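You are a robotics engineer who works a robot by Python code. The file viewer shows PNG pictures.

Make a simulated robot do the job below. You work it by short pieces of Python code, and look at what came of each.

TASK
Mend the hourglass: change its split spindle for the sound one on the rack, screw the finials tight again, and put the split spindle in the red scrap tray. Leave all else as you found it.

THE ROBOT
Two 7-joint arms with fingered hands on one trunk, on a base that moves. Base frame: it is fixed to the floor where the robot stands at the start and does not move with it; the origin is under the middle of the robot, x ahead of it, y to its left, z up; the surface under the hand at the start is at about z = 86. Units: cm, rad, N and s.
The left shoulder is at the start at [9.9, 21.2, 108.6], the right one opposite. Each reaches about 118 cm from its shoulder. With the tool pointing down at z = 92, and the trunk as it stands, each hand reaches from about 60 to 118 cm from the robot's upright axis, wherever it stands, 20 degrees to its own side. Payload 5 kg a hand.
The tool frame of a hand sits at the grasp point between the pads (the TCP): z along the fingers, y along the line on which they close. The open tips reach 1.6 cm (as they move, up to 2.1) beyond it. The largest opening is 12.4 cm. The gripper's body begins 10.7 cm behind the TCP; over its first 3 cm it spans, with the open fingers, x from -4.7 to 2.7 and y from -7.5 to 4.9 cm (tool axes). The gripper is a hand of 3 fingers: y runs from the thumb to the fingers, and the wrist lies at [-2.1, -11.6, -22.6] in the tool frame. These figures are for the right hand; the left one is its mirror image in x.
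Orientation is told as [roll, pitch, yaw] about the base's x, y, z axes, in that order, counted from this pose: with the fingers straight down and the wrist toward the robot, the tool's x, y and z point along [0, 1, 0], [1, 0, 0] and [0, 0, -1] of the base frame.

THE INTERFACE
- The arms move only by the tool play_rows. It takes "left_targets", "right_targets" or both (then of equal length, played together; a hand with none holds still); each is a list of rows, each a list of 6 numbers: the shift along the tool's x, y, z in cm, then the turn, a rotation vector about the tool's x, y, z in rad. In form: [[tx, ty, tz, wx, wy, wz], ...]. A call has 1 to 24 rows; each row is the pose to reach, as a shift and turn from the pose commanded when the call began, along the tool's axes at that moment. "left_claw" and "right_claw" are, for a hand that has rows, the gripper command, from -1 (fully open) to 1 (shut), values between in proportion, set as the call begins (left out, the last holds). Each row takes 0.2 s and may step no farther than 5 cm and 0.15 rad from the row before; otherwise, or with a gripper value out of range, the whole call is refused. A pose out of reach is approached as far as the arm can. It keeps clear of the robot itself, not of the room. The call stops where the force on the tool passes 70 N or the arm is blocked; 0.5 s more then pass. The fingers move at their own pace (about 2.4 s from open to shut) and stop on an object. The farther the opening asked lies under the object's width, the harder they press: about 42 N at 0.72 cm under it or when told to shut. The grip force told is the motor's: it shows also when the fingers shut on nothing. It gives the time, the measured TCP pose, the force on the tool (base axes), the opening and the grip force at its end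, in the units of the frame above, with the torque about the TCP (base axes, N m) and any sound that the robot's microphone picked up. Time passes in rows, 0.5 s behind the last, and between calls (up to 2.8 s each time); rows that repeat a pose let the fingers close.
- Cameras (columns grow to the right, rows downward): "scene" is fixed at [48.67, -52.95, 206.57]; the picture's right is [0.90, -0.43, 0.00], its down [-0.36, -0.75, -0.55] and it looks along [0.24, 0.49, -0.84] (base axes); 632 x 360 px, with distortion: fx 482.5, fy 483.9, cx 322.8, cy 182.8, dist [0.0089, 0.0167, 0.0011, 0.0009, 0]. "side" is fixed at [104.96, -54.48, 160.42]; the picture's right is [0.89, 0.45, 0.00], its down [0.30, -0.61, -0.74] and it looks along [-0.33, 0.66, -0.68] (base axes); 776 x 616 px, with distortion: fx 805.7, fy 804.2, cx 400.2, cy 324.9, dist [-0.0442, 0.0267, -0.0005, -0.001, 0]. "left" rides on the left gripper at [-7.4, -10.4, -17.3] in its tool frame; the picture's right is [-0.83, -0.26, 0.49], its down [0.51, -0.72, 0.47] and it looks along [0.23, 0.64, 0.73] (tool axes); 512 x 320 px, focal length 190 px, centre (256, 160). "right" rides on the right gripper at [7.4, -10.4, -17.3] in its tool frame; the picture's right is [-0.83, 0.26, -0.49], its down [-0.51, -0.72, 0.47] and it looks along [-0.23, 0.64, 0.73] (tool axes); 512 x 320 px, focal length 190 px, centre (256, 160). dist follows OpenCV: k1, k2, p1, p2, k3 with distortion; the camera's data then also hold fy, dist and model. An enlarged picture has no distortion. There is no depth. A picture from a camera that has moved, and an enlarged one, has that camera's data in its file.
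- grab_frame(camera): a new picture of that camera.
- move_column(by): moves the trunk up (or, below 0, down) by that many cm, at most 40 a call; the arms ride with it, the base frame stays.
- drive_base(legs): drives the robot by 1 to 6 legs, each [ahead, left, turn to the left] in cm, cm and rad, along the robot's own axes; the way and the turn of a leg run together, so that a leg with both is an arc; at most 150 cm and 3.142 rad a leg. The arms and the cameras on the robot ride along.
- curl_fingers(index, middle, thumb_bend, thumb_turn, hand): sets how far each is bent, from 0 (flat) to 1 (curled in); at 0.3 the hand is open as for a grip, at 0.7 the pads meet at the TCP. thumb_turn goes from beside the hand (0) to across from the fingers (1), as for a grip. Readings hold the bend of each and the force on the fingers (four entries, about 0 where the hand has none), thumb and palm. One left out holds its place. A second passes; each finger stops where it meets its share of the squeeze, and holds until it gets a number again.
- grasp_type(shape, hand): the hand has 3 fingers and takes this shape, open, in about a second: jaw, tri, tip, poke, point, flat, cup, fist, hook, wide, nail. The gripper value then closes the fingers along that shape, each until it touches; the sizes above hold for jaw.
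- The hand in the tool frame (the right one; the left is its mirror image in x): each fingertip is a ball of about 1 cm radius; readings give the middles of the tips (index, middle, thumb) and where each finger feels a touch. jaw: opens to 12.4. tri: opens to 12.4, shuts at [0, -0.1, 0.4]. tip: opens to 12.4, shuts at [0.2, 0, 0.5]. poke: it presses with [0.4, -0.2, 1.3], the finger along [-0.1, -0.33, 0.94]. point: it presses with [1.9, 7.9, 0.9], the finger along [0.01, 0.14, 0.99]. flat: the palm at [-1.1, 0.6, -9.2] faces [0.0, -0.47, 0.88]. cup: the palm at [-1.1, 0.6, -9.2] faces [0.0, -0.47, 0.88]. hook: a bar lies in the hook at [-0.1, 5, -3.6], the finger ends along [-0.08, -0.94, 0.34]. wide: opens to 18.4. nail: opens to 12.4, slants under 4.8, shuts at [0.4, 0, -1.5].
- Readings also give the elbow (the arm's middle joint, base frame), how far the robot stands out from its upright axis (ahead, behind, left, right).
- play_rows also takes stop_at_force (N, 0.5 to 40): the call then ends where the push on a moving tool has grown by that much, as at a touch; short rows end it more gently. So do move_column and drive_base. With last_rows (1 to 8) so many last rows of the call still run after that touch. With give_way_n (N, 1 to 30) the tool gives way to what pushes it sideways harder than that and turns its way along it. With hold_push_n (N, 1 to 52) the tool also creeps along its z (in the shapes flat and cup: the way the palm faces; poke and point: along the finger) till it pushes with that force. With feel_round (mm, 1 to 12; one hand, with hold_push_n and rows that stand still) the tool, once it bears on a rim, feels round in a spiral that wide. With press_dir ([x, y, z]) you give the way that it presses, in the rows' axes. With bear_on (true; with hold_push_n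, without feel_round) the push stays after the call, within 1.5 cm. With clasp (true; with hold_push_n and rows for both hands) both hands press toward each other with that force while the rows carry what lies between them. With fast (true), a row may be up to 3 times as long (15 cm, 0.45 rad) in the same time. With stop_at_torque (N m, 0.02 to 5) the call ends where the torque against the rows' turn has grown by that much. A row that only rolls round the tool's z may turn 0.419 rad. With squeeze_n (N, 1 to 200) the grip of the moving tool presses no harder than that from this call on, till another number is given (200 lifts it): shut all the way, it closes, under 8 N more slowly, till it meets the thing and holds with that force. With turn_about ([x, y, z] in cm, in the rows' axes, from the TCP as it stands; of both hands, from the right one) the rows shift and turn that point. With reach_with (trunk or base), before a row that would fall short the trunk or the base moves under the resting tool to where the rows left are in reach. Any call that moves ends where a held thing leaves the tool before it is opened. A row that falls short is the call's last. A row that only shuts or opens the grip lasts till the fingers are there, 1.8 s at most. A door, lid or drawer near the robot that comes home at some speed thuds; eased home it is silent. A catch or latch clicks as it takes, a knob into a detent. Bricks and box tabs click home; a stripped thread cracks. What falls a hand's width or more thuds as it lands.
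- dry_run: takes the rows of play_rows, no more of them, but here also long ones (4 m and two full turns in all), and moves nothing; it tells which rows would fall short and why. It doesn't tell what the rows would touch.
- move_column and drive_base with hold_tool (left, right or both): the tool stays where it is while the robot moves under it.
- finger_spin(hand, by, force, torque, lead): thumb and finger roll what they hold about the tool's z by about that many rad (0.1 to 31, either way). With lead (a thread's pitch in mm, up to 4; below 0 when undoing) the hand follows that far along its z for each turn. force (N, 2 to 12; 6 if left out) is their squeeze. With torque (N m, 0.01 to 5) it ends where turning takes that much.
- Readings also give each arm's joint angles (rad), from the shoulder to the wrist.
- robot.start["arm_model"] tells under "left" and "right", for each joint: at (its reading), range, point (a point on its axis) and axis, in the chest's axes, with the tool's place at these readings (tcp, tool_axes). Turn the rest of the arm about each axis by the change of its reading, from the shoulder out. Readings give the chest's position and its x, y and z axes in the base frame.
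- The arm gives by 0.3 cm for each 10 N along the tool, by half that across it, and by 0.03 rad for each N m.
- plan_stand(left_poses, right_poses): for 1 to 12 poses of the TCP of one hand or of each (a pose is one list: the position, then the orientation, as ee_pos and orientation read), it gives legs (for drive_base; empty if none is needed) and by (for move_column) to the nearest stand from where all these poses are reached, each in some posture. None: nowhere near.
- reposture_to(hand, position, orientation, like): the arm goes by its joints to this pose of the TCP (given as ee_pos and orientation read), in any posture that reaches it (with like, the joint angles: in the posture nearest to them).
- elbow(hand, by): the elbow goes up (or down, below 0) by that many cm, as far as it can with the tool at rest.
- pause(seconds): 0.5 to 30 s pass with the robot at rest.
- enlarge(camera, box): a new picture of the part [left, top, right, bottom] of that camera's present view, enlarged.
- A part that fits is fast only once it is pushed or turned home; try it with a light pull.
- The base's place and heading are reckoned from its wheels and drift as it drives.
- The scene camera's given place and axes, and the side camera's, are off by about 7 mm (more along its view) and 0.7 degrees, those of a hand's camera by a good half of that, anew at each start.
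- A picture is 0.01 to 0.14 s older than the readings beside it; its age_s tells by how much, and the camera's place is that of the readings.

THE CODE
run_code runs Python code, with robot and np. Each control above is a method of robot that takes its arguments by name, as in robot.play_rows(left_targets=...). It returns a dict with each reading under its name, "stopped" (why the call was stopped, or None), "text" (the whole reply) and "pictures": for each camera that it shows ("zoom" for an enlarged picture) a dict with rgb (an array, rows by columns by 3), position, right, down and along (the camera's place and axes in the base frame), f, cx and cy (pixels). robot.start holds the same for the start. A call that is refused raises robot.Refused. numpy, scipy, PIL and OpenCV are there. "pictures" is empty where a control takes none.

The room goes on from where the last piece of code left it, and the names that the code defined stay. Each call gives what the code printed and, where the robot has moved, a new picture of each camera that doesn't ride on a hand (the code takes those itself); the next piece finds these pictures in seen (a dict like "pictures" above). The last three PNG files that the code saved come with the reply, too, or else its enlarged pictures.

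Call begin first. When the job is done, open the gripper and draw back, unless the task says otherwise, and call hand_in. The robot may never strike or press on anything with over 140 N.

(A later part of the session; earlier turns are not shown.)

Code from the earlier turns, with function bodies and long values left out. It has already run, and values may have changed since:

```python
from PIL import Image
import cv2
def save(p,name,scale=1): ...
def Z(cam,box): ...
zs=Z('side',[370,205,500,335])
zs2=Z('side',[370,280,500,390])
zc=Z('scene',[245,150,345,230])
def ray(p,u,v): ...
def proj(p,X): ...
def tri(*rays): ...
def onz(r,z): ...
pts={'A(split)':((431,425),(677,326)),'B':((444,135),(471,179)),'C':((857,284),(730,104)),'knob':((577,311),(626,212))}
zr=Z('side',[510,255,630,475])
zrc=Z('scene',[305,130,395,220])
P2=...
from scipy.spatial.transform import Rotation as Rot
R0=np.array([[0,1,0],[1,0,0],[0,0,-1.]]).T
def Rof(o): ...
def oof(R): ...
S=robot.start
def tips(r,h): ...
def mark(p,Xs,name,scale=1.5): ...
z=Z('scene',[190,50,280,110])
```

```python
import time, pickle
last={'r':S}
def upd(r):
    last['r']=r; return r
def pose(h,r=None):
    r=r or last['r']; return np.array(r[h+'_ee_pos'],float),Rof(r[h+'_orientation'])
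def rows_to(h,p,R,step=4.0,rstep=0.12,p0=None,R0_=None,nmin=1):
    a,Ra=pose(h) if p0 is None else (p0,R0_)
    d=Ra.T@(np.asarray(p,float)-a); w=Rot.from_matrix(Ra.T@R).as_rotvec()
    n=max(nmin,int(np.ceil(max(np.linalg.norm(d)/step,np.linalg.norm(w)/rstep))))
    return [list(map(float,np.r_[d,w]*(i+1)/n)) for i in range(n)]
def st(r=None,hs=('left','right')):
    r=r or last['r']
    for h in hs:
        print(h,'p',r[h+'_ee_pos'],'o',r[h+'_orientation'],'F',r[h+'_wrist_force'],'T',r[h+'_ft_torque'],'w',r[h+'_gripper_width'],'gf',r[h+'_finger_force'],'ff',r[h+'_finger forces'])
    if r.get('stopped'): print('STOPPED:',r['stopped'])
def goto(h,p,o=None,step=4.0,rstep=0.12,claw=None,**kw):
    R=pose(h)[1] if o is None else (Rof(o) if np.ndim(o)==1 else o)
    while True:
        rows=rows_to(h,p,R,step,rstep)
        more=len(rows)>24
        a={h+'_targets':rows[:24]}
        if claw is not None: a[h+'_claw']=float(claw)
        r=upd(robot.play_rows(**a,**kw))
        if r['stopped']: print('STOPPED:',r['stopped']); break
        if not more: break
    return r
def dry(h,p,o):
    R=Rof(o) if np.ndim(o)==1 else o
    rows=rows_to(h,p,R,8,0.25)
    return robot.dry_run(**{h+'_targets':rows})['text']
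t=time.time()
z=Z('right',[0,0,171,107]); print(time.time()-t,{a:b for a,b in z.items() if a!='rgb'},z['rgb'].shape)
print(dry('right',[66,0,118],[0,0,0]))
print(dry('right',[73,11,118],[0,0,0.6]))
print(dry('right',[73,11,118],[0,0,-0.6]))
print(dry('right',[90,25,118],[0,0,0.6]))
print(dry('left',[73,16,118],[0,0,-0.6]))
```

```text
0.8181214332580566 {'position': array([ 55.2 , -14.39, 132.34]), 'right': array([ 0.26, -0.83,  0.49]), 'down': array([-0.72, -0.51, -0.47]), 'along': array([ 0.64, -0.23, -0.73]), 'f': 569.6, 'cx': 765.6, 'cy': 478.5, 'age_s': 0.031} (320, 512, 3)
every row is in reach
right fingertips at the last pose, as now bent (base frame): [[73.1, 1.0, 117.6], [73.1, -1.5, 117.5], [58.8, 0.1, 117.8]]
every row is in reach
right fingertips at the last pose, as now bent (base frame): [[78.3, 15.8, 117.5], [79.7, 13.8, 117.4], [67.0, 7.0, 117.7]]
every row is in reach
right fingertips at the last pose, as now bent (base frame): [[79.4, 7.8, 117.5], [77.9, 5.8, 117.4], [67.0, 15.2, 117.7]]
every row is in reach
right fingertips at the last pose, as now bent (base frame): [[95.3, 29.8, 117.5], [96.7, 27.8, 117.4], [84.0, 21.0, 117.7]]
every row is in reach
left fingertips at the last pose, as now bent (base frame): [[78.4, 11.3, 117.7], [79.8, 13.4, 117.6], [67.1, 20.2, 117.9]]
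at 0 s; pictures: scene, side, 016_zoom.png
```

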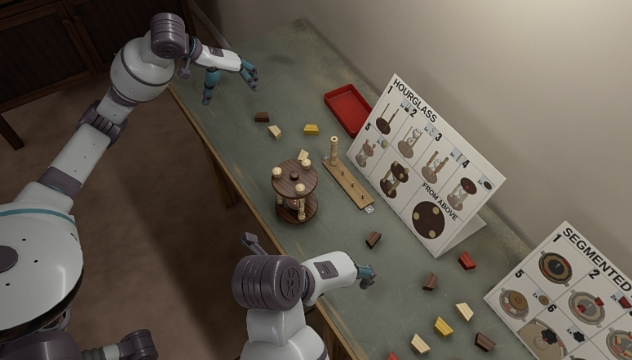

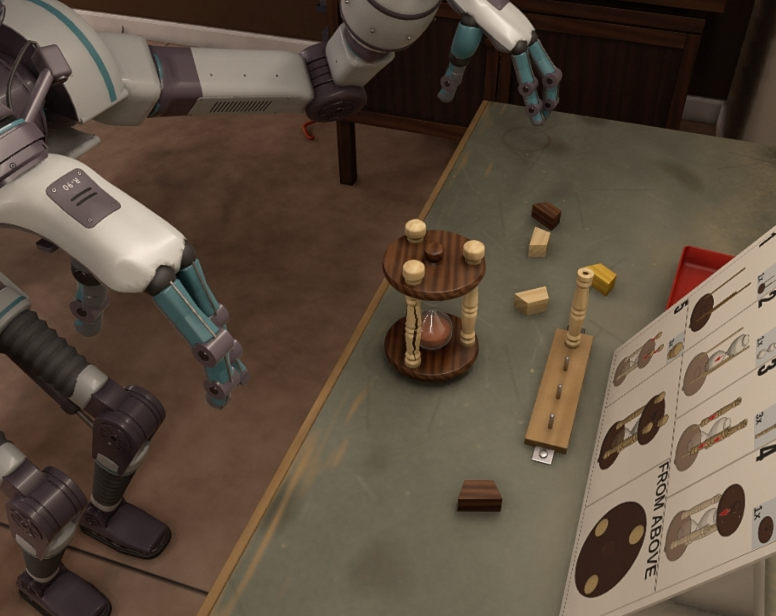

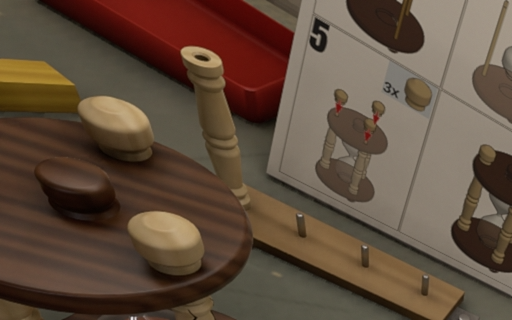

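```python
def mosaic(cam,n=4,tiles=None):
    W,H=(512,320) if cam in('left','right') else ((632,360) if cam=='scene' else (776,616))
    out=np.zeros((H*n,W*n,3),np.uint8); base=None
    for j in range(n):
        for i in range(n):
            if tiles is not None and (i,j) not in tiles: continue
            z=Z(cam,[W*i//n,H*j//n,W*(i+1)//n,H*(j+1)//n])
            if base is None:
                f0=S['pictures'][cam]['f']*n
                base={k:np.array(z[k]) for k in('position','right','down','along')}
                base.update(f=f0,cx=S['pictures'][cam]['cx']*n,cy=S['pictures'][cam]['cy']*n)
            s=base['f']/z['f']
            M=np.array([[s,0,base['cx']-s*z['cx']+0.5*s-0.5],[0,s,base['cy']-s*z['cy']+0.5*s-0.5]])
            w=cv2.warpAffine(np.asarray(z['rgb']).astype(np.uint8),M,(W*n,H*n),flags=cv2.INTER_CUBIC,borderMode=cv2.BORDER_REPLICATE)
            m=cv2.warpAffine(np.ones(z['rgb'].shape[:2],np.uint8),M,(W*n,H*n),flags=cv2.INTER_NEAREST)>0
            out[m]=w[m]
    base['rgb']=out; base['cam']=cam
    if cam in('left','right'): base['tp'],base['tR']=pose(cam)
    return base
views=[]
views.append(mosaic('right')); views.append(mosaic('left'))
fixed={'side':mosaic('side',3),'scene':mosaic('scene',4)}
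r=goto('right',[68,-8,116],[0,0,0.5]); st()
print(r['text'])
views.append(mosaic('right'))
save(views[-1],'a.png',0.7)
save(fixed['scene'],'b.png',0.6)
```

```text
left p [68.31, 46.19, 105.89] o [0.001, -0.001, 0.002] F [0.0, 0.2, 0.1] T [-0.03, -0.02, 0.06] w 12.37 gf 0.2 ff [0.1, 0.1, 0.0, 0.0, 0.0, 0.1]
right p [68.24, -7.94, 115.85] o [-0.002, -0.005, 0.496] F [0.2, -0.4, 0.6] T [-0.01, 0.0, -0.04] w 12.35 gf 0.1 ff [0.1, 0.1, 0.0, 0.0, 0.1, 0.0]
clock: 1.9
left_ee_pos: [68.31, 46.19, 105.89]
left_orientation: [0.001, -0.001, 0.002]
left_wrist_force: [0.0, 0.2, 0.1]
left_ft_torque: [-0.03, -0.02, 0.06]
left_gripper_width: 12.37
left_finger_force: 0.2
left_shape: jaw
left_bend: [0.3, 0.3, 0.3, 0.97]
left_finger forces: [0.1, 0.1, 0.0, 0.0, 0.0, 0.1]
left_fingertips: [[-0.91, 7.04, 0.45], [1.55, 7.08, 0.52], [-0.04, -7.22, 0.16]]
left_joint angles: [1.504, 1.016, -0.106, 1.946, 1.103, -1.887, 0.393]
left_elbow: [31.95, 61.64, 94.36]
right_ee_pos: [68.24, -7.94, 115.85]
right_orientation: [-0.002, -0.005, 0.496]
right_wrist_force: [0.2, -0.4, 0.6]
right_ft_torque: [-0.01, 0.0, -0.04]
right_gripper_width: 12.35
right_finger_force: 0.1
right_shape: jaw
right_bend: [0.3, 0.3, 0.3, 0.97]
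right_finger forces: [0.1, 0.1, 0.0, 0.0, 0.1, 0.0]
right_fingertips: [[0.88, 7.09, 0.43], [-1.59, 7.12, 0.46], [0.0, -7.23, 0.15]]
right_joint angles: [2.258, 0.696, -0.927, 1.948, -1.728, 1.703, -2.452]
right_elbow: [48.38, -49.83, 112.29]
right joints allow a turn about the tool's z of: [1.745, -0.524]
trunk travel left (down, up): [-27.5, 28.8]
robot x, y, heading: [0.25, -0.13, -0.001]
stands out: [77.9, 29.8, 71.0, 58.9]
chest position: [8.49, 0.01, 109.28]
chest axes: [[0.8048, -0.0001, -0.5936], [-0.0001, 1.0, -0.0002], [0.5936, 0.0002, 0.8048]]
at 2 s; pictures: scene, side, a.png, b.png
```

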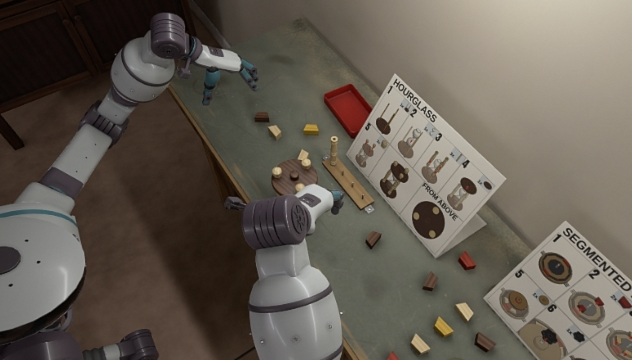

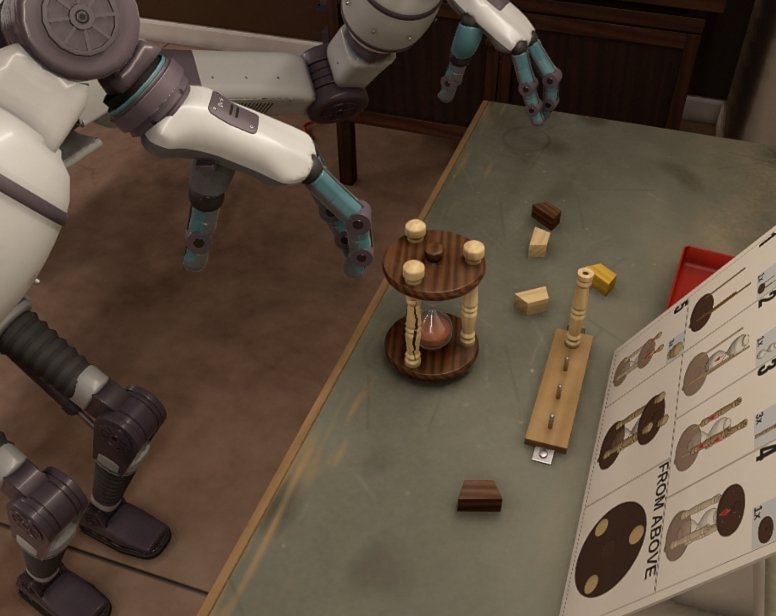

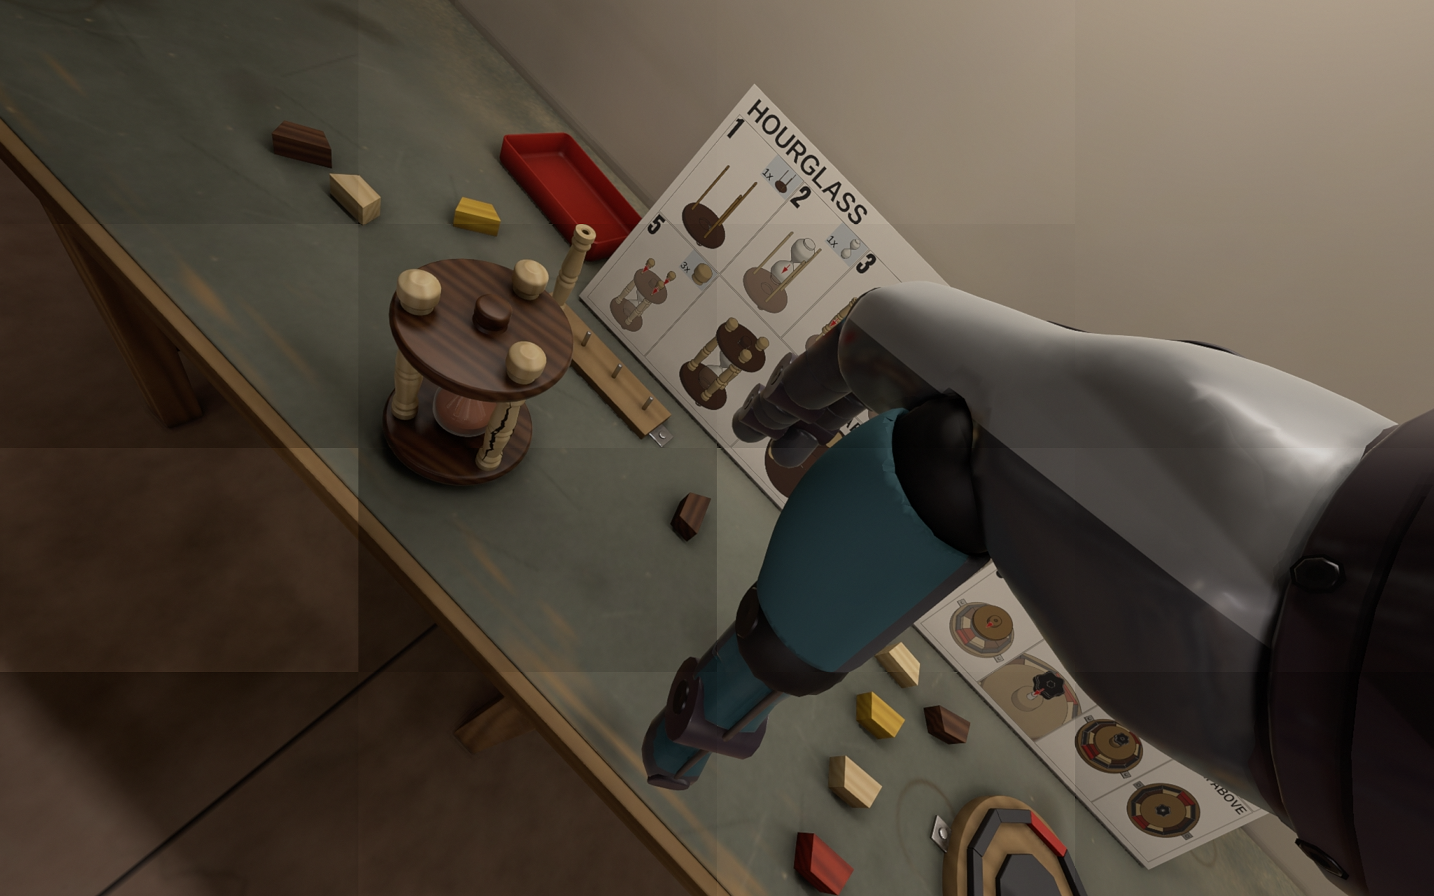

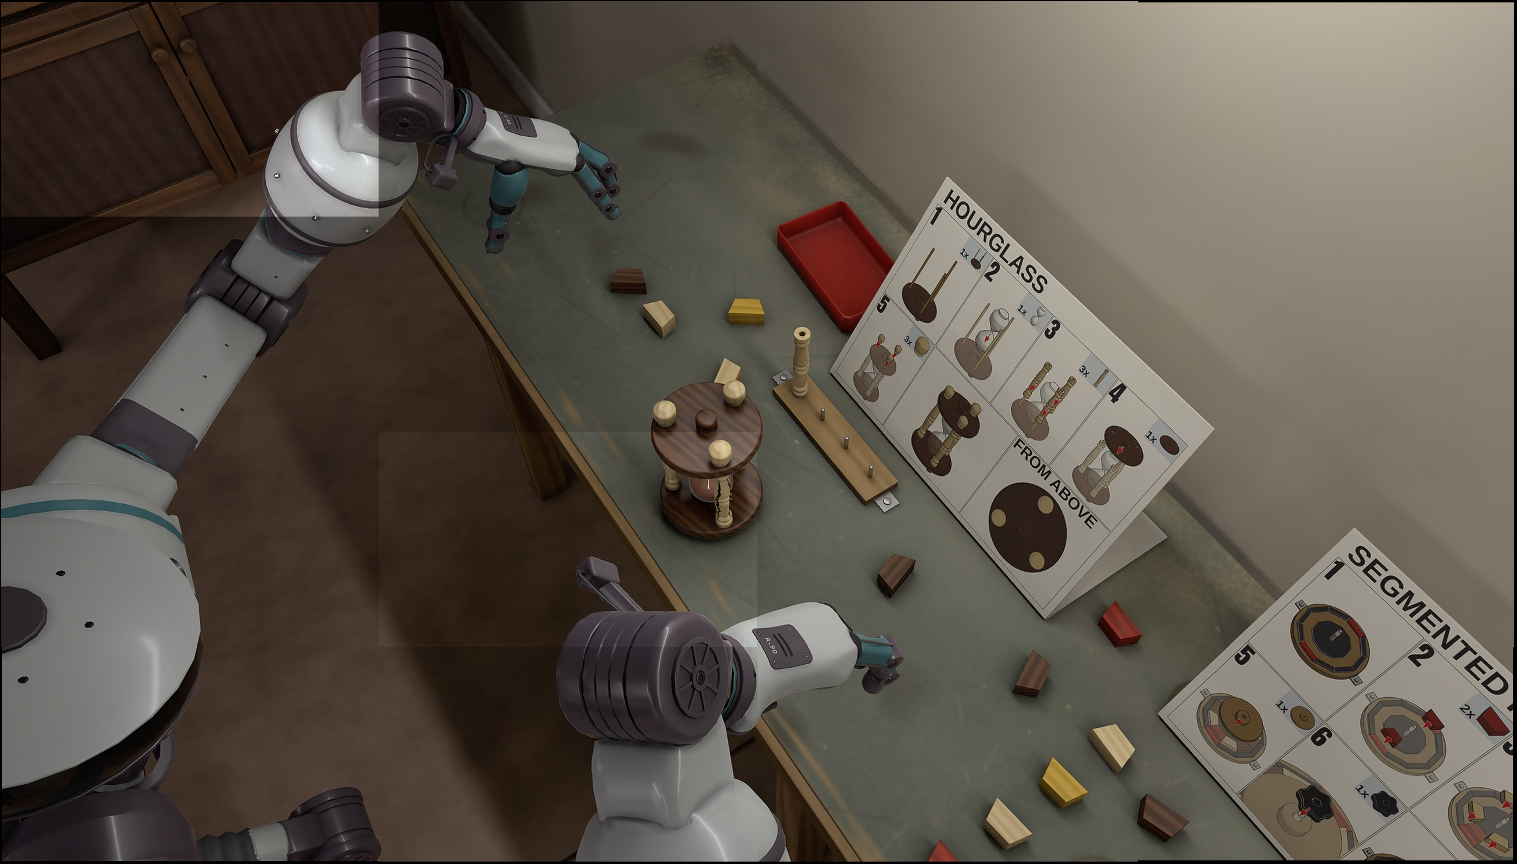

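```python
def settle(s=1.0): return upd(robot.pause(seconds=s))
settle(); st(hs=['right']); views[-1]=mosaic('right')
for p,o in [([76,-10,112],[0,0,0.9]),([76,2,117],[0,0,0.35]),([78,8,120],[0,0,0.0]),([72,6,118],[0.0,-0.35,0.6]),([74,-4,116],[0.3,0.0,0.3]),([78,-8,112],[-0.25,-0.15,0.5])]:
    print(dry('right',p,o).split('\n')[0])
    r=goto('right',p,o); settle(); st(hs=['right']); print(last['r']['right_elbow'],last['r']['right_joint angles'])
    views.append(mosaic('right'))
save(np.vstack([np.hstack([v['rgb'] for v in views[i:i+2]]) for i in (3,5,7)]),'a.png',0.35)
```

```text
right p [68.21, -7.98, 115.86] o [-0.002, -0.005, 0.496] F [-0.3, 0.7, 0.1] T [0.0, 0.01, -0.01] w 12.35 gf 0.0 ff [0.0, 0.1, 0.0, 0.0, 0.1, 0.0]
every row is in reach
right p [75.48, -9.82, 111.93] o [0.011, 0.001, 0.885] F [0.4, 0.6, -0.5] T [-0.01, -0.01, 0.02] w 12.36 gf 0.0 ff [0.1, 0.0, 0.0, 0.0, 0.1, 0.0]
[49.8, -48.18, 106.98] [2.107, 0.654, -0.841, 1.721, -1.639, 1.606, -3.011]
every row is in reach
right p [76.03, 1.93, 116.96] o [-0.013, -0.001, 0.368] F [0.5, -0.4, 1.0] T [0.03, -0.02, -0.01] w 12.36 gf 0.0 ff [0.0, 0.0, 0.1, 0.1, 0.0, 0.0]
[54.28, -38.51, 114.39] [2.295, 0.435, -0.997, 1.698, -1.923, 1.742, -2.379]
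every row is in reach
right p [77.89, 8.04, 119.98] o [0.005, 0.001, 0.007] F [-0.3, -0.5, -0.4] T [-0.03, -0.03, 0.01] w 12.36 gf 0.1 ff [0.0, 0.1, 0.0, 0.0, 0.0, 0.1]
[54.13, -32.37, 123.21] [2.515, 0.3, -1.22, 1.529, -1.909, 1.782, -2.011]
every row is in reach
right p [72.02, 6.01, 118.07] o [-0.002, -0.347, 0.595] F [0.0, -0.2, 0.2] T [0.01, 0.01, 0.03] w 12.36 gf 0.0 ff [0.1, 0.0, 0.0, 0.1, 0.1, 0.0]
[51.57, -44.84, 114.97] [2.337, 0.579, -1.087, 1.962, -1.967, 1.344, -2.342]
every row is in reach
right p [73.99, -3.94, 115.91] o [0.296, -0.003, 0.298] F [-0.4, -0.9, -0.9] T [0.0, 0.04, -0.01] w 12.36 gf 0.0 ff [0.0, 0.0, 0.0, 0.0, 0.0, 0.0]
[48.72, -49.02, 112.95] [2.293, 0.688, -1.04, 1.806, -1.677, 1.491, -2.224]
every row is in reach
right p [78.06, -8.13, 112.1] o [-0.239, -0.146, 0.502] F [-0.2, -0.2, 0.5] T [-0.01, 0.02, 0.01] w 12.36 gf 0.1 ff [0.0, 0.1, 0.0, 0.1, 0.1, 0.0]
[48.05, -49.76, 114.17] [2.339, 0.703, -1.187, 1.895, -1.991, 1.487, -2.559]
at 19 s; pictures: scene, side, a.png
```

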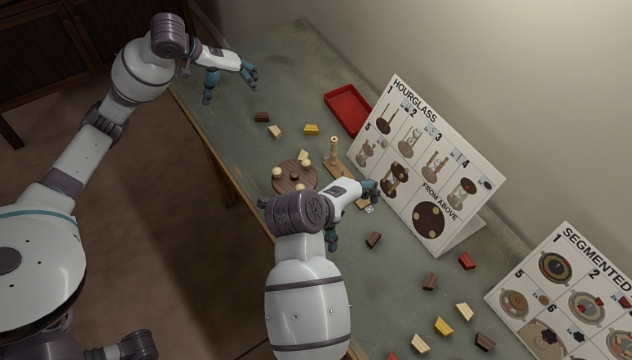

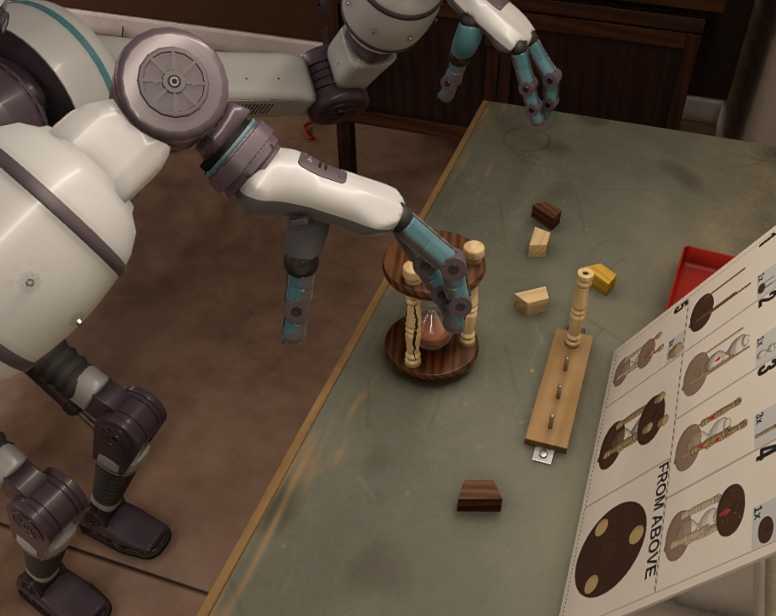

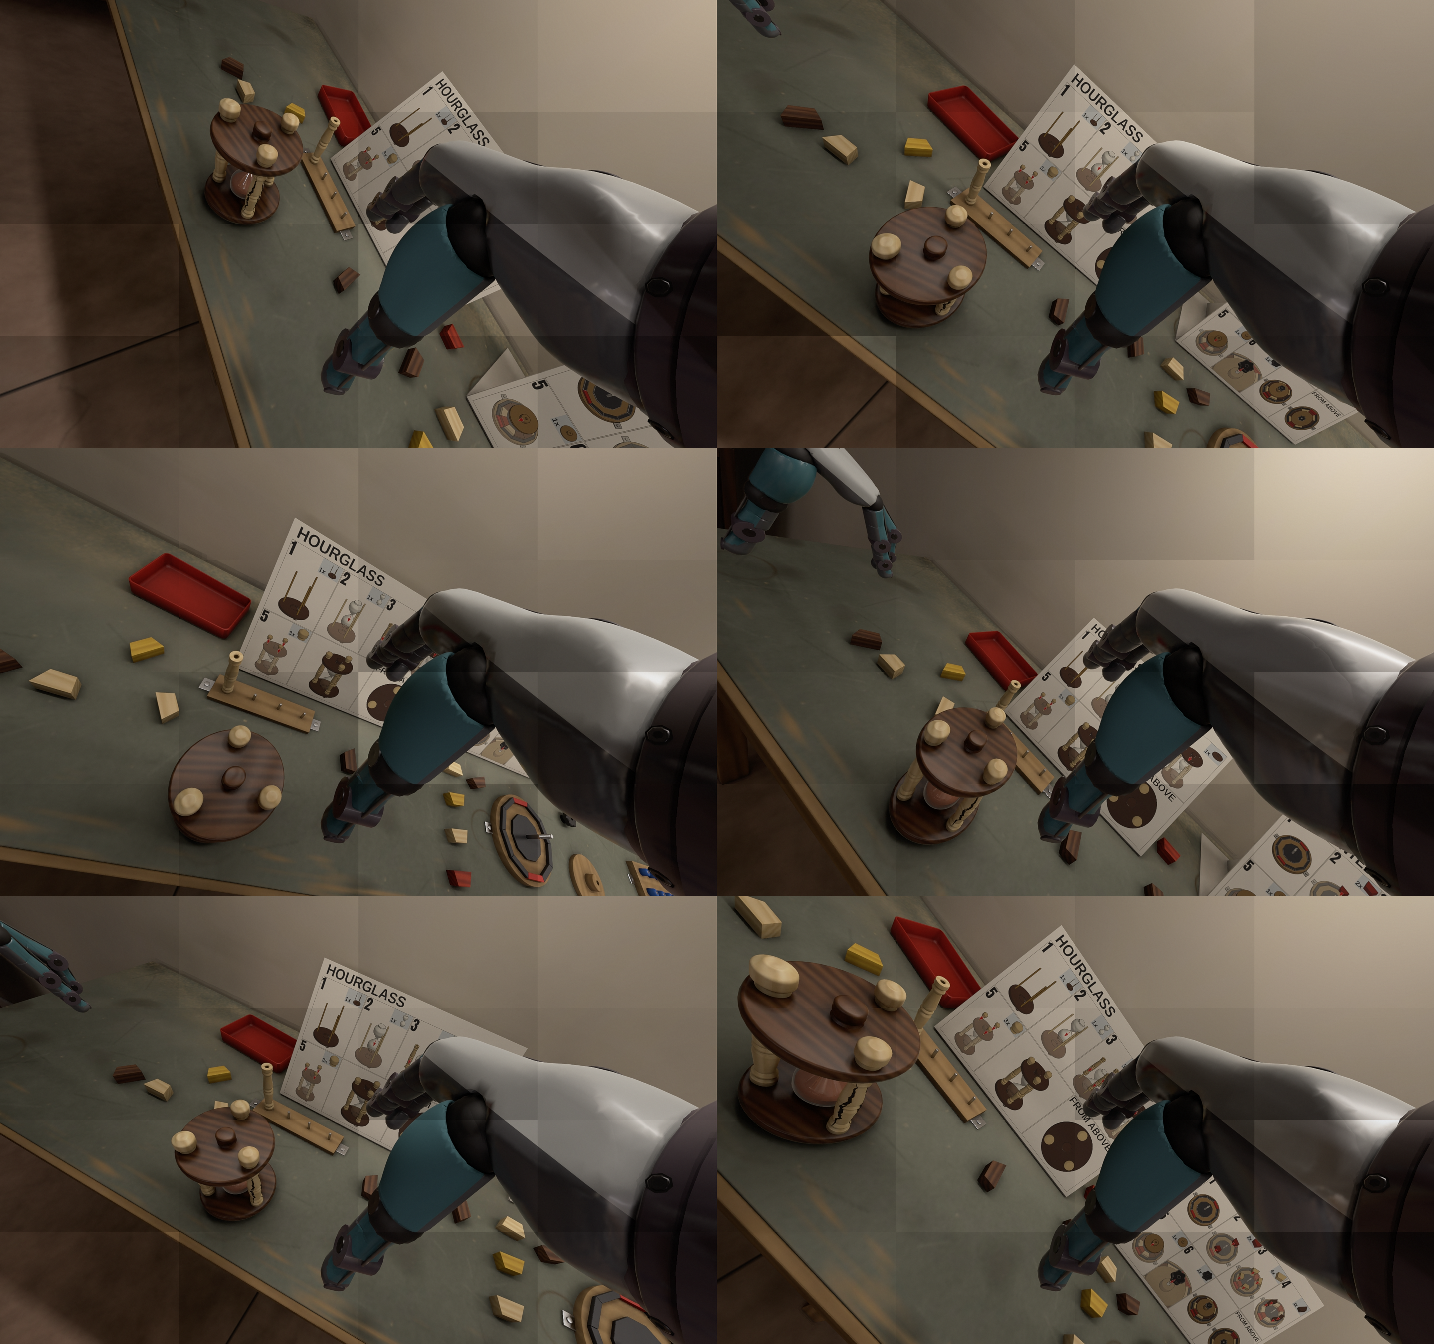

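```python
goto('right',[68,-22,116],[0,0,0.3])
for p,o in [([70,42,116],[0,0,-0.3]),([74,38,115],[0,0,-0.8]),([78,27,118],[0,0,-0.3]),([78,23,120],[0,0,0.0]),([72,27,118],[0.0,-0.35,-0.6]),([74,36,116],[-0.3,0.0,-0.3]),([78,40,113],[0.25,-0.15,-0.5])]:
    t=dry('left',p,o); print(t.split('\n')[0])
    if 'every row' not in t: print(t); continue
    r=goto('left',p,o); settle(); st(hs=['left']); print(last['r']['left_elbow'],last['r']['left_joint angles'])
    views.append(mosaic('left'))
save(np.vstack([np.hstack([v['rgb'] for v in views[i:][:2]]) for i in (-6,-4,-2)]),'a.png',0.35)
pickle.dump((views,fixed),open('views.pkl','wb'))
```

```text
every row is in reach
left p [70.09, 42.08, 116.03] o [-0.001, 0.002, -0.301] F [0.6, 0.5, -0.4] T [-0.02, 0.01, 0.0] w 12.37 gf 0.1 ff [0.0, 0.0, 0.0, 0.1, 0.0, 0.0]
[35.56, 61.81, 104.1] [1.927, 1.042, -0.449, 1.768, 1.377, -1.838, 0.229]
every row is in reach
left p [74.08, 37.92, 114.71] o [0.001, -0.002, -0.799] F [0.1, -0.1, 0.4] T [0.02, 0.0, 0.03] w 12.41 gf 0.1 ff [0.1, 0.1, 0.0, 0.1, 0.0, 0.0]
[40.04, 58.53, 104.48] [1.979, 0.932, -0.522, 1.587, 1.571, -1.799, -0.204]
every row is in reach
left p [77.91, 27.07, 118.1] o [-0.002, -0.002, -0.303] F [-0.2, -0.4, -0.8] T [0.01, 0.01, -0.02] w 12.41 gf 0.1 ff [0.1, 0.1, 0.1, 0.0, 0.0, 0.0]
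[45.31, 53.5, 108.66] [2.131, 0.794, -0.707, 1.677, 1.267, -1.801, 0.396]
every row is in reach
left p [78.04, 22.91, 120.09] o [0.001, 0.003, 0.002] F [-0.2, 0.1, 0.5] T [0.01, 0.03, 0.04] w 12.41 gf 0.1 ff [0.1, 0.0, 0.0, 0.0, 0.0, 0.1]
[46.07, 52.24, 114.44] [2.29, 0.764, -0.934, 1.702, 1.203, -1.841, 0.763]
every row is in reach
left p [72.03, 27.06, 117.92] o [0.004, -0.347, -0.602] F [-0.8, -0.1, 0.3] T [-0.02, -0.02, 0.01] w 12.41 gf 0.2 ff [0.0, 0.0, 0.1, 0.0, 0.0, 0.0]
[33.94, 62.92, 106.4] [1.986, 1.1, -0.665, 1.95, 1.525, -1.3, 0.216]
every row is in reach
left p [73.98, 36.17, 116.02] o [-0.303, 0.004, -0.3] F [-1.1, -0.2, 1.0] T [-0.02, -0.02, -0.05] w 12.41 gf 0.2 ff [0.0, 0.0, 0.1, 0.0, 0.0, 0.0]
[35.24, 62.14, 107.89] [2.039, 1.065, -0.714, 1.649, 1.628, -1.593, 0.375]
every row is in reach
left p [77.94, 39.73, 113.01] o [0.244, -0.154, -0.501] F [0.2, -0.1, 0.5] T [-0.01, -0.02, -0.01] w 12.41 gf 0.0 ff [0.1, 0.2, 0.0, 0.1, 0.0, 0.0]
[33.33, 63.13, 106.83] [1.993, 1.114, -0.757, 1.799, 1.309, -1.429, 0.017]
at 38 s; pictures: scene, side, a.png
```

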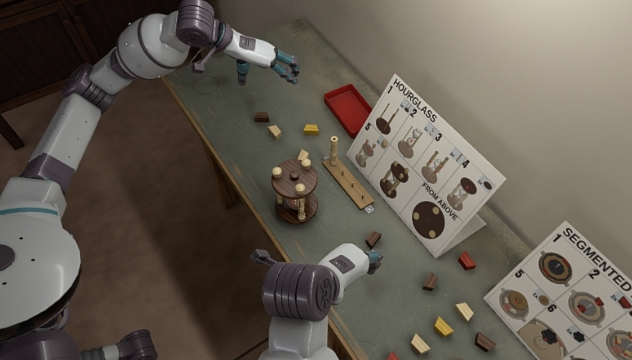

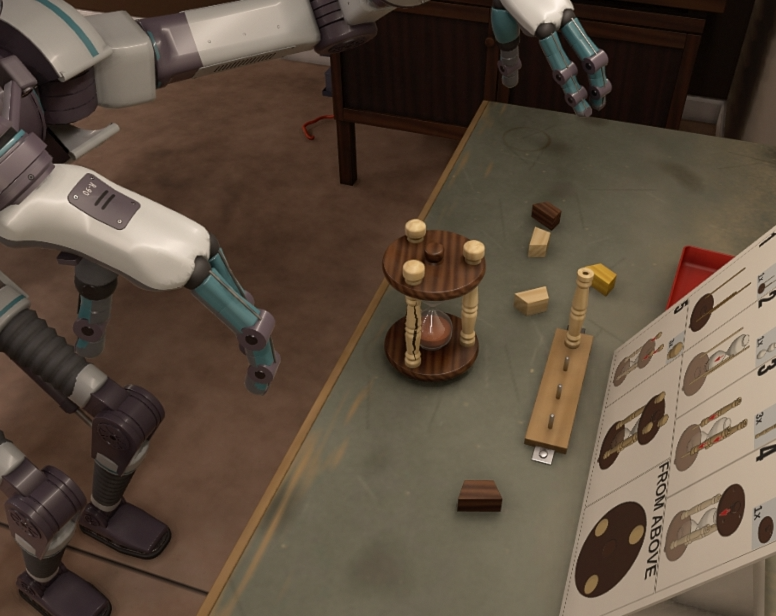

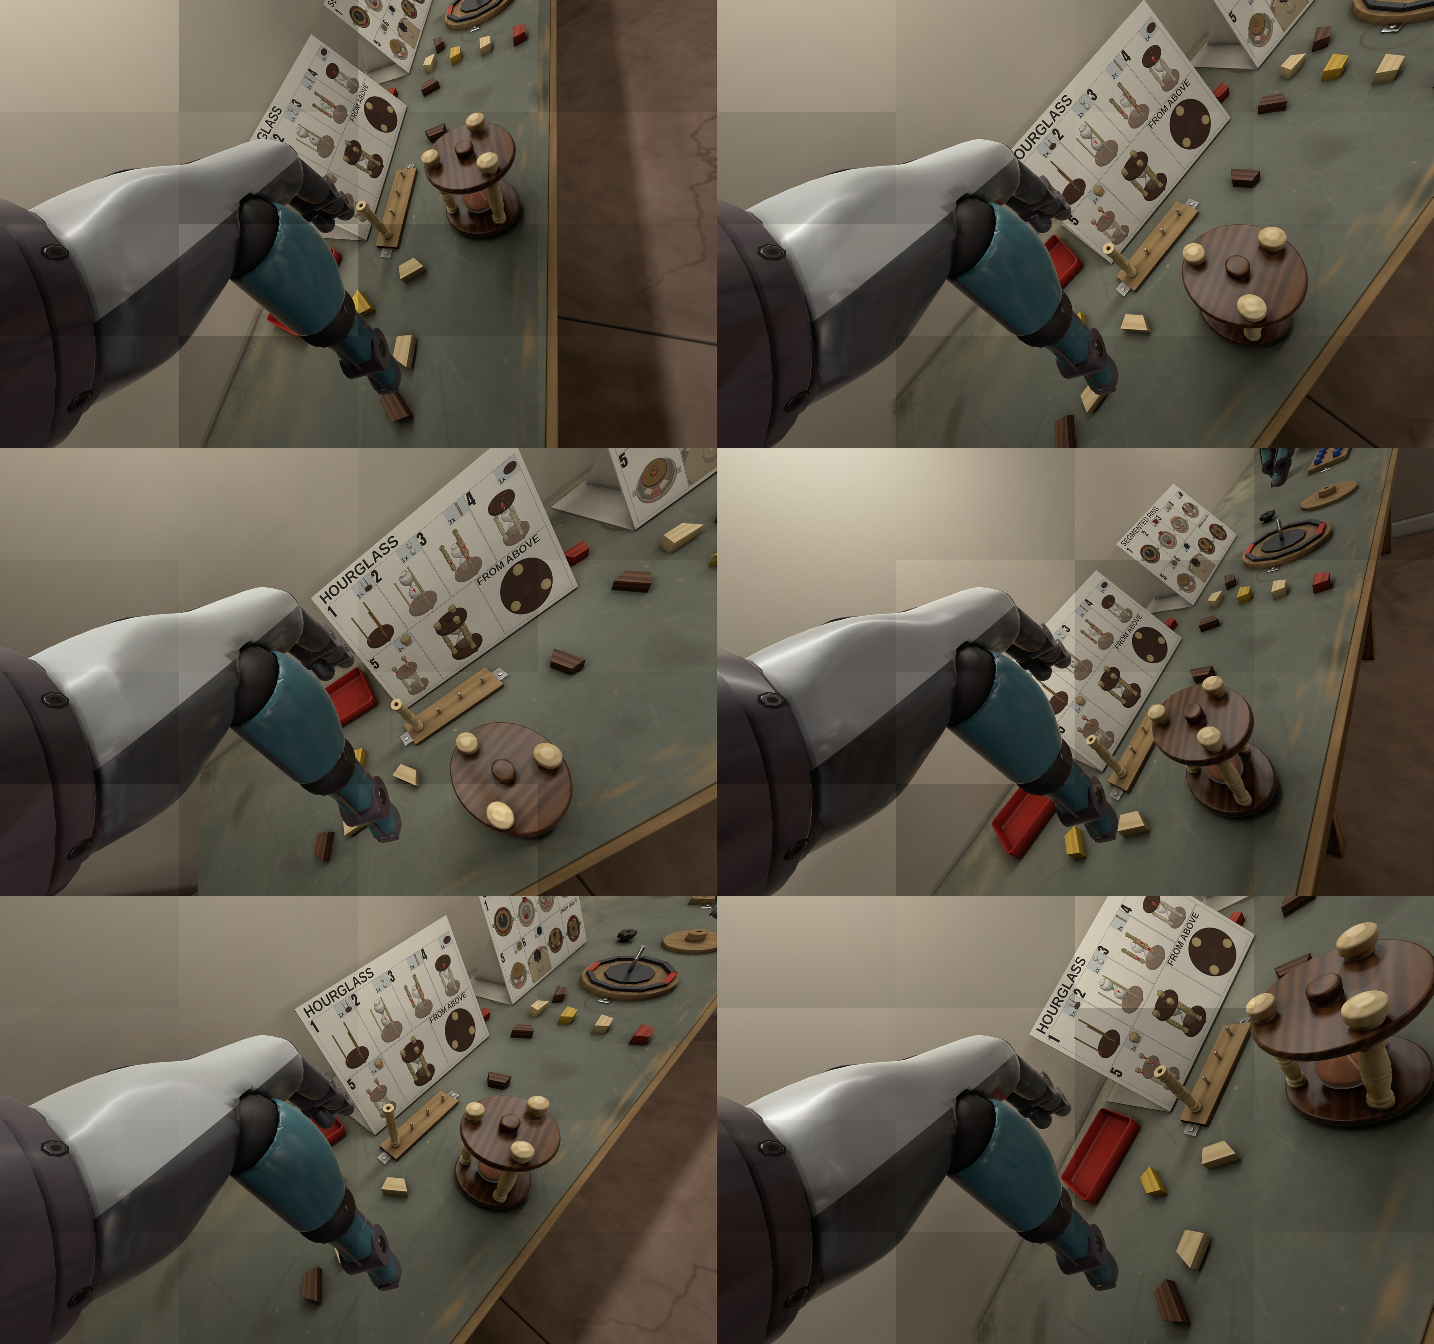

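```python
from scipy.optimize import least_squares
from scipy.sparse import lil_matrix
allv=views+[fixed['side'],fixed['scene']]
sift=cv2.SIFT_create(nfeatures=6000,contrastThreshold=0.02)
feats=[]
for v in allv:
    g=cv2.cvtColor(v['rgb'],cv2.COLOR_RGB2GRAY)
    k,d=sift.detectAndCompute(g,None)
    d=np.sqrt(d/(d.sum(1,keepdims=True)+1e-9))
    feats.append((np.array([q.pt for q in k])+0.25,d.astype(np.float32),np.array([q.size for q in k])))
print([len(f[0]) for f in feats])
def Rc(v): return np.stack([v['right'],v['down'],v['along']],1)
def dirs(v,uv):
    d=np.c_[(uv[:,0]-v['cx'])/v['f'],(uv[:,1]-v['cy'])/v['f'],np.ones(len(uv))]@Rc(v).T
    return d/np.linalg.norm(d,axis=1,keepdims=True)
def pairmatch(V,tolang,ratio=0.75):
    out={}
    bf=cv2.BFMatcher()
    for i in range(len(V)):
        for j in range(i+1,len(V)):
            m=bf.knnMatch(feats[i][1],feats[j][1],k=2)
            m=np.array([(a.queryIdx,a.trainIdx) for a,b in m if a.distance<ratio*b.distance])
            if len(m)<8: continue
            d1=dirs(V[i],feats[i][0][m[:,0]]); d2=dirs(V[j],feats[j][0][m[:,1]])
            o1,o2=V[i]['position'],V[j]['position']; b=o2-o1
            c=(d1*d2).sum(1); t1=((d1@b)-c*(d2@b))/(1-c*c+1e-12); t2=(c*(d1@b)-(d2@b))/(1-c*c+1e-12)
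            X1=o1+d1*t1[:,None]; X2=o2+d2*t2[:,None]; X=(X1+X2)/2
            e=np.linalg.norm(X1-X2,axis=1)/np.maximum(np.abs(t1)+np.abs(t2),1)
            ok=(e<tolang)&(t1>10)&(t2>10)&(X[:,2]>78)&(X[:,2]<120)&(X[:,0]>55)&(X[:,0]<130)&(X[:,1]>-60)&(X[:,1]<70)&(feats[i][2][m[:,0]]<12)&(feats[j][2][m[:,1]]<12)
            if ok.sum()>=12:
                p1=feats[i][0][m[ok,0]];p2=feats[j][0][m[ok,1]]
                F,inl=cv2.findFundamentalMat(p1,p2,cv2.FM_RANSAC,1.5,0.999)
                if inl is not None and inl.sum()>=10: out[i,j]=m[ok][inl.ravel()>0]
    return out
t=time.time(); PM=pairmatch(allv,0.02); print(time.time()-t)
M=np.zeros((len(allv),)*2,int)
for (i,j),m in PM.items(): M[i,j]=M[j,i]=len(m)
print(M)
```

```text
[3082, 1664, 2418, 2154, 2513, 2242, 2078, 2081, 3940, 2329, 2367, 2569, 2839, 3533, 3224, 2176, 3506, 3000]
30.882585763931274
[[  0  60 149 101 125 137 136 144 288 137  81 190 222 258 112 231  40 212]
 [ 60   0  48  27  58  78  40  45  79 121  45  54  63  72  88 132   0   0]
 [149  48   0 213 359 296 176 390 439 234 129 233 255 126 222 224   0 148]
 [101  27 213   0 178 134 109 200 148 145  56 124 173  53 149 130   0 133]
 [125  58 359 178   0 305 136 316 389 219 124 269 280 113 210 208  10 118]
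 [137  78 296 134 305   0 107 283 312 221 140 258   0 132 245 262   0 125]
 [136  40 176 109 136 107   0 123 180 108  29  85 120  88  87 115   0 117]
 [144  45 390 200 316 283 123   0 317 222 113 204 226  94 206 226  11 143]
 [288  79 439 148 389 312 180 317   0 305 161 307 356 245 292 341  18 220]
 [137 121 234 145 219 221 108 222 305   0 281 304 303 193 424 363  10  94]
 [ 81  45 129  56 124 140  29 113 161 281   0 208 119 301 530 223   0  53]
 [190  54 233 124 269 258  85 204 307 304 208   0 441 229 308 329   0 134]
 [222  63 255 173 280   0 120 226 356 303 119 441   0 169 308 329  17 190]
 [258  72 126  53 113 132  88  94 245 193 301 229 169   0 339 229  18  90]
 [112  88 222 149 210 245  87 206 292 424 530 308 308 339   0 355  17 104]
 [231 132 224 130 208 262 115 226 341 363 223 329 329 229 355   0  12 184]
 [ 40   0   0   0  10   0   0  11  18  10   0   0  17  18  17  12   0  25]
 [212   0 148 133 118 125 117 143 220  94  53 134 190  90 104 184  25   0]]
at 38 s; pictures: none, as the robot has not moved
```

```python
par={}
def find(a):
    while par.setdefault(a,a)!=a:
        par[a]=par[par[a]]; a=par[a]
    return a
for (i,j),m in PM.items():
    for a,b in m:
        ka=(i,)+tuple(np.round(feats[i][0][a],2)); kb=(j,)+tuple(np.round(feats[j][0][b],2))
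        par[find(ka)]=find(kb)
tr={}
for k in list(par): tr.setdefault(find(k),[]).append(k)
tracks=[t for t in tr.values() if len(t)>=3 and len({a[0] for a in t})==len(t)]
print(len(tracks))
cams=['right','left','side','scene']
def build(tracks):
    ov=np.array([a[0] for t in tracks for a in t]); ouv=np.array([a[1:] for t in tracks for a in t]); ot=np.array([i for i,t in enumerate(tracks) for a in t])
    return ov,ouv,ot
NV=len(views)
def camposes(x,V):
    Rs=[];Ts=[]
    for i,v in enumerate(V):
        c=x[6*cams.index(v['cam']):][:6]
        R=Rc(v); U,_,Vt=np.linalg.svd(R); R=U@Vt
        T=v['position']+R@c[3:]; R=R@Rot.from_rotvec(c[:3]).as_matrix()
        if i<NV:
            e=x[24+6*i:][:6]; Q=Rot.from_rotvec(e[:3]).as_matrix()
            R=Q@R; T=v['tp']+Q@(T-v['tp'])+e[3:]
        Rs.append(R);Ts.append(T)
    return np.array(Rs),np.array(Ts)
def resid(x,V,ov,ouv,ot,full=False,sr=0.0015,stt=0.04):
    Rs,Ts=camposes(x,V)
    f=np.array([v['f'] for v in V])[ov]; c=np.array([[v['cx'],v['cy']] for v in V])[ov]
    n=np.c_[(ouv-c)/f[:,None],np.ones(len(ov))]
    d=np.einsum('nij,nj->ni',Rs[ov],n); d/=np.linalg.norm(d,axis=1,keepdims=True)
    w=np.ones(len(ov))
    for it in range(2):
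        Mx=(np.eye(3)-d[:,:,None]*d[:,None,:])*w[:,None,None]
        A=np.zeros((ot.max()+1,3,3)); b=np.zeros((ot.max()+1,3))
        np.add.at(A,ot,Mx); np.add.at(b,ot,np.einsum('nij,nj->ni',Mx,Ts[ov]))
        X=np.linalg.solve(A,b[...,None])[...,0]
        w=(f/np.linalg.norm(X[ot]-Ts[ov],axis=1))**2
    q=np.einsum('nji,nj->ni',Rs[ov],X[ot]-Ts[ov])
    e=(q[:,:2]/q[:,2:]-n[:,:2])*f[:,None]
    if full: return e,X
    pri=np.r_[(x[:24].reshape(4,6)/np.array([0.012]*3+[0.7]*3)).ravel(),(x[24:].reshape(-1,6)/np.array([sr]*3+[stt]*3)).ravel()]
    s=np.linalg.norm(e,axis=1,keepdims=True)+1e-9
    e=e*np.sqrt(2*np.log1p(s**2/2))/s
    return np.r_[e.ravel()/0.8,pri]
x=np.zeros(24+6*NV)
for it in range(3):
    O=build(tracks)
    sol=least_squares(resid,x,args=(allv,*O),x_scale=np.tile([0.001]*3+[0.05]*3,4+NV),max_nfev=15); x=sol.x
    e,X=resid(x,allv,*O,full=True); en=np.linalg.norm(e,axis=1)
    print(len(tracks),np.median(en),np.percentile(en,90))
    mx=np.zeros(len(tracks)); np.maximum.at(mx,O[2],en)
    tracks=[t for t,m in zip(tracks,mx) if m<(6,3,2.5)[it]]
np.set_printoptions(precision=4)
print(x[:24].reshape(4,6)); print(x[24:].reshape(-1,6))
np.set_printoptions(precision=2)
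print(np.bincount(O[0]))
```

```text
1210
1210 0.26593320430298345 0.891877965363642
1179 0.2585176355152045 0.7712235249320487
1172 0.2567388407605751 0.7569143975227871
[[ 0.0058 -0.0046  0.0061 -0.2217  0.3354 -0.3429]
 [ 0.0014 -0.0012 -0.0017  0.1572  0.2458 -0.4082]
 [ 0.0045 -0.0003  0.0005 -0.5824  0.0493  0.3896]
 [ 0.007   0.0087  0.0002 -0.0347 -0.2309  0.4268]]
[[ 0.0023  0.0005 -0.0011 -0.0035  0.0177  0.0451]
 [-0.001   0.0003  0.0005 -0.0156 -0.0388 -0.014 ]
 [-0.0003 -0.0019 -0.0002  0.0391  0.05    0.0781]
 [-0.0003 -0.0003 -0.001   0.0105 -0.0423 -0.0065]
 [ 0.0007  0.0019  0.0021 -0.0753  0.1275 -0.0299]
 [-0.0001  0.0003 -0.0005  0.029  -0.0196 -0.0083]
 [ 0.0002 -0.0016 -0.      0.0446 -0.0136  0.0543]
 [-0.     -0.0002  0.0008  0.0361 -0.0167 -0.0221]
 [-0.001  -0.0001 -0.0007 -0.0414 -0.125  -0.1046]
 [-0.0004 -0.0003  0.0005  0.0226 -0.0105 -0.0035]
 [ 0.0008  0.001   0.0006 -0.0387 -0.0402 -0.0328]
 [ 0.0012 -0.0016  0.0007 -0.029   0.0888  0.0373]
 [ 0.0003 -0.0008 -0.0005  0.0122  0.031  -0.0404]
 [ 0.      0.0017 -0.0017  0.0081 -0.0601  0.0002]
 [ 0.0003  0.     -0.0008 -0.0253  0.0858  0.0535]
 [ 0.     -0.0014  0.0001  0.0282 -0.0352 -0.0045]]
[405 127 446 237 390 334 216 330 574 417 410 428 464 387 517 426  45 315]
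at 38 s; pictures: none, as the robot has not moved
```

```python
CAL={c:x[6*i:6*i+6].copy() for i,c in enumerate(cams)}
def cal(p,cam):
    q=dict(p); c=CAL[cam]; R=Rc(p); U,_,Vt=np.linalg.svd(R); R=U@Vt
    q['position']=np.array(p['position'])+R@c[3:]; R=R@Rot.from_rotvec(c[:3]).as_matrix()
    q['right'],q['down'],q['along']=R.T; q['cam']=cam
    return q
Rs,Ts=camposes(x,allv)
CV=[]
for v,R,T in zip(allv,Rs,Ts):
    q=dict(v); q['position']=T; q['right'],q['down'],q['along']=R.T; CV.append(q)
for k,(a,b) in pts.items():
    print(k,tri(ray(cal(zs,'side'),a[0]/1.5,a[1]/1.5),ray(cal(zc,'scene'),b[0]/2,b[1]/2)))
PP={}
for k,(a,b) in P2.items():
    PP[k],e=tri(ray(cal(zr,'side'),a[0]/1.5,a[1]/1.5),ray(cal(zrc,'scene'),b[0]/2,b[1]/2)); print(k,PP[k],e)
def crop(p,X,half=3.0,size=300,marks=(),curves=()):
    # virtual camera aimed at X, upright
    o=np.array(p['position']); a=np.array(X,float)-o; D=np.linalg.norm(a); a/=D
    r=np.cross(a,[0,0,1.]); r/=np.linalg.norm(r); dn=np.cross(a,r)
    q=dict(position=o,right=r,down=dn,along=a,f=size/2/half*D,cx=size/2,cy=size/2)
    uu,vv=np.meshgrid(np.arange(size)+0.5,np.arange(size)+0.5)
    d=a+((uu-size/2)/q['f'])[...,None]*r+((vv-size/2)/q['f'])[...,None]*dn
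    uv=proj(p,o+d.reshape(-1,3)*D).reshape(size,size,2).astype(np.float32)-0.5
    q['raw']=cv2.remap(np.asarray(p['rgb']).astype(np.uint8),uv[...,0],uv[...,1],cv2.INTER_CUBIC)
    q['rgb']=q['raw']
    im=q['raw'].copy()
    for m in marks:
        u,v=proj(q,m)-0.5
        if abs(u)<1e4 and abs(v)<1e4: cv2.drawMarker(im,(int(round(u)),int(round(v))),(0,255,0),cv2.MARKER_CROSS,10,1)
    for c in curves:
        cv2.polylines(im,[np.round((proj(q,c)-0.5)*16).astype(np.int32)],False,(0,255,255),1,cv2.LINE_AA,4)
    q['im']=im
    return q
def circ(c,r,ax=(0,0,1),n=48):
    ax=np.array(ax,float); ax/=np.linalg.norm(ax); u=np.cross(ax,[0.3,1,0.01]); u/=np.linalg.norm(u); v=np.cross(ax,u)
    t=np.linspace(0,2*np.pi,n+1)[:,None]; return np.array(c)+r*(np.cos(t)*u+np.sin(t)*v)
def grid(ims,nc,name):
    ims=[i['im'] if isinstance(i,dict) else i for i in ims]
    while len(ims)%nc: ims.append(np.zeros_like(ims[0]))
    save(np.vstack([np.hstack(ims[i:i+nc]) for i in range(0,len(ims),nc)]),name)
sel=[3,4,5,7,8,10,11,12,14,15,16,17]
grid([crop(CV[i],PP['sp_top'],2,marks=PP.values()) for i in sel],4,'a.png')
grid([crop(CV[i],(PP['pin3']+PP['screw'])/2,4,marks=PP.values()) for i in sel],4,'b.png')
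```

```text
A(split) (array([ 73.58,   9.93, 104.08]), [0.01, 0.01])
B (array([ 70.31,  17.13, 104.09]), [0.01, 0.01])
C (array([ 78.19,  16.33, 104.12]), [0.01, 0.01])
knob (array([ 74.03,  14.56, 103.39]), [0.04, 0.04])
sp_top [90.18 23.39 99.22] [0.0, 0.0]
pin1 [90.87 18.47 89.48] [0.0, 0.0]
pin2 [91.6  13.56 89.43] [0.02, 0.02]
pin3 [92.27  8.6  89.43] [0.0, 0.0]
pin1b [90.92 18.51 87.27] [0.02, 0.02]
pin2b [91.61 13.54 87.3 ] [0.01, 0.01]
pin3b [92.31  8.56 87.33] [0.01, 0.01]
screw [92.77  5.04 86.58] [0.01, 0.01]
tabc [94.07  4.27 86.25] [0.01, 0.01]
tabd [91.83  3.9  86.27] [0.03, 0.03]
rackc [95.1   6.55 87.07] [0.03, 0.03]
rackd [90.19  5.84 87.09] [0.04, 0.04]
at 38 s; pictures: a.png, b.png
```

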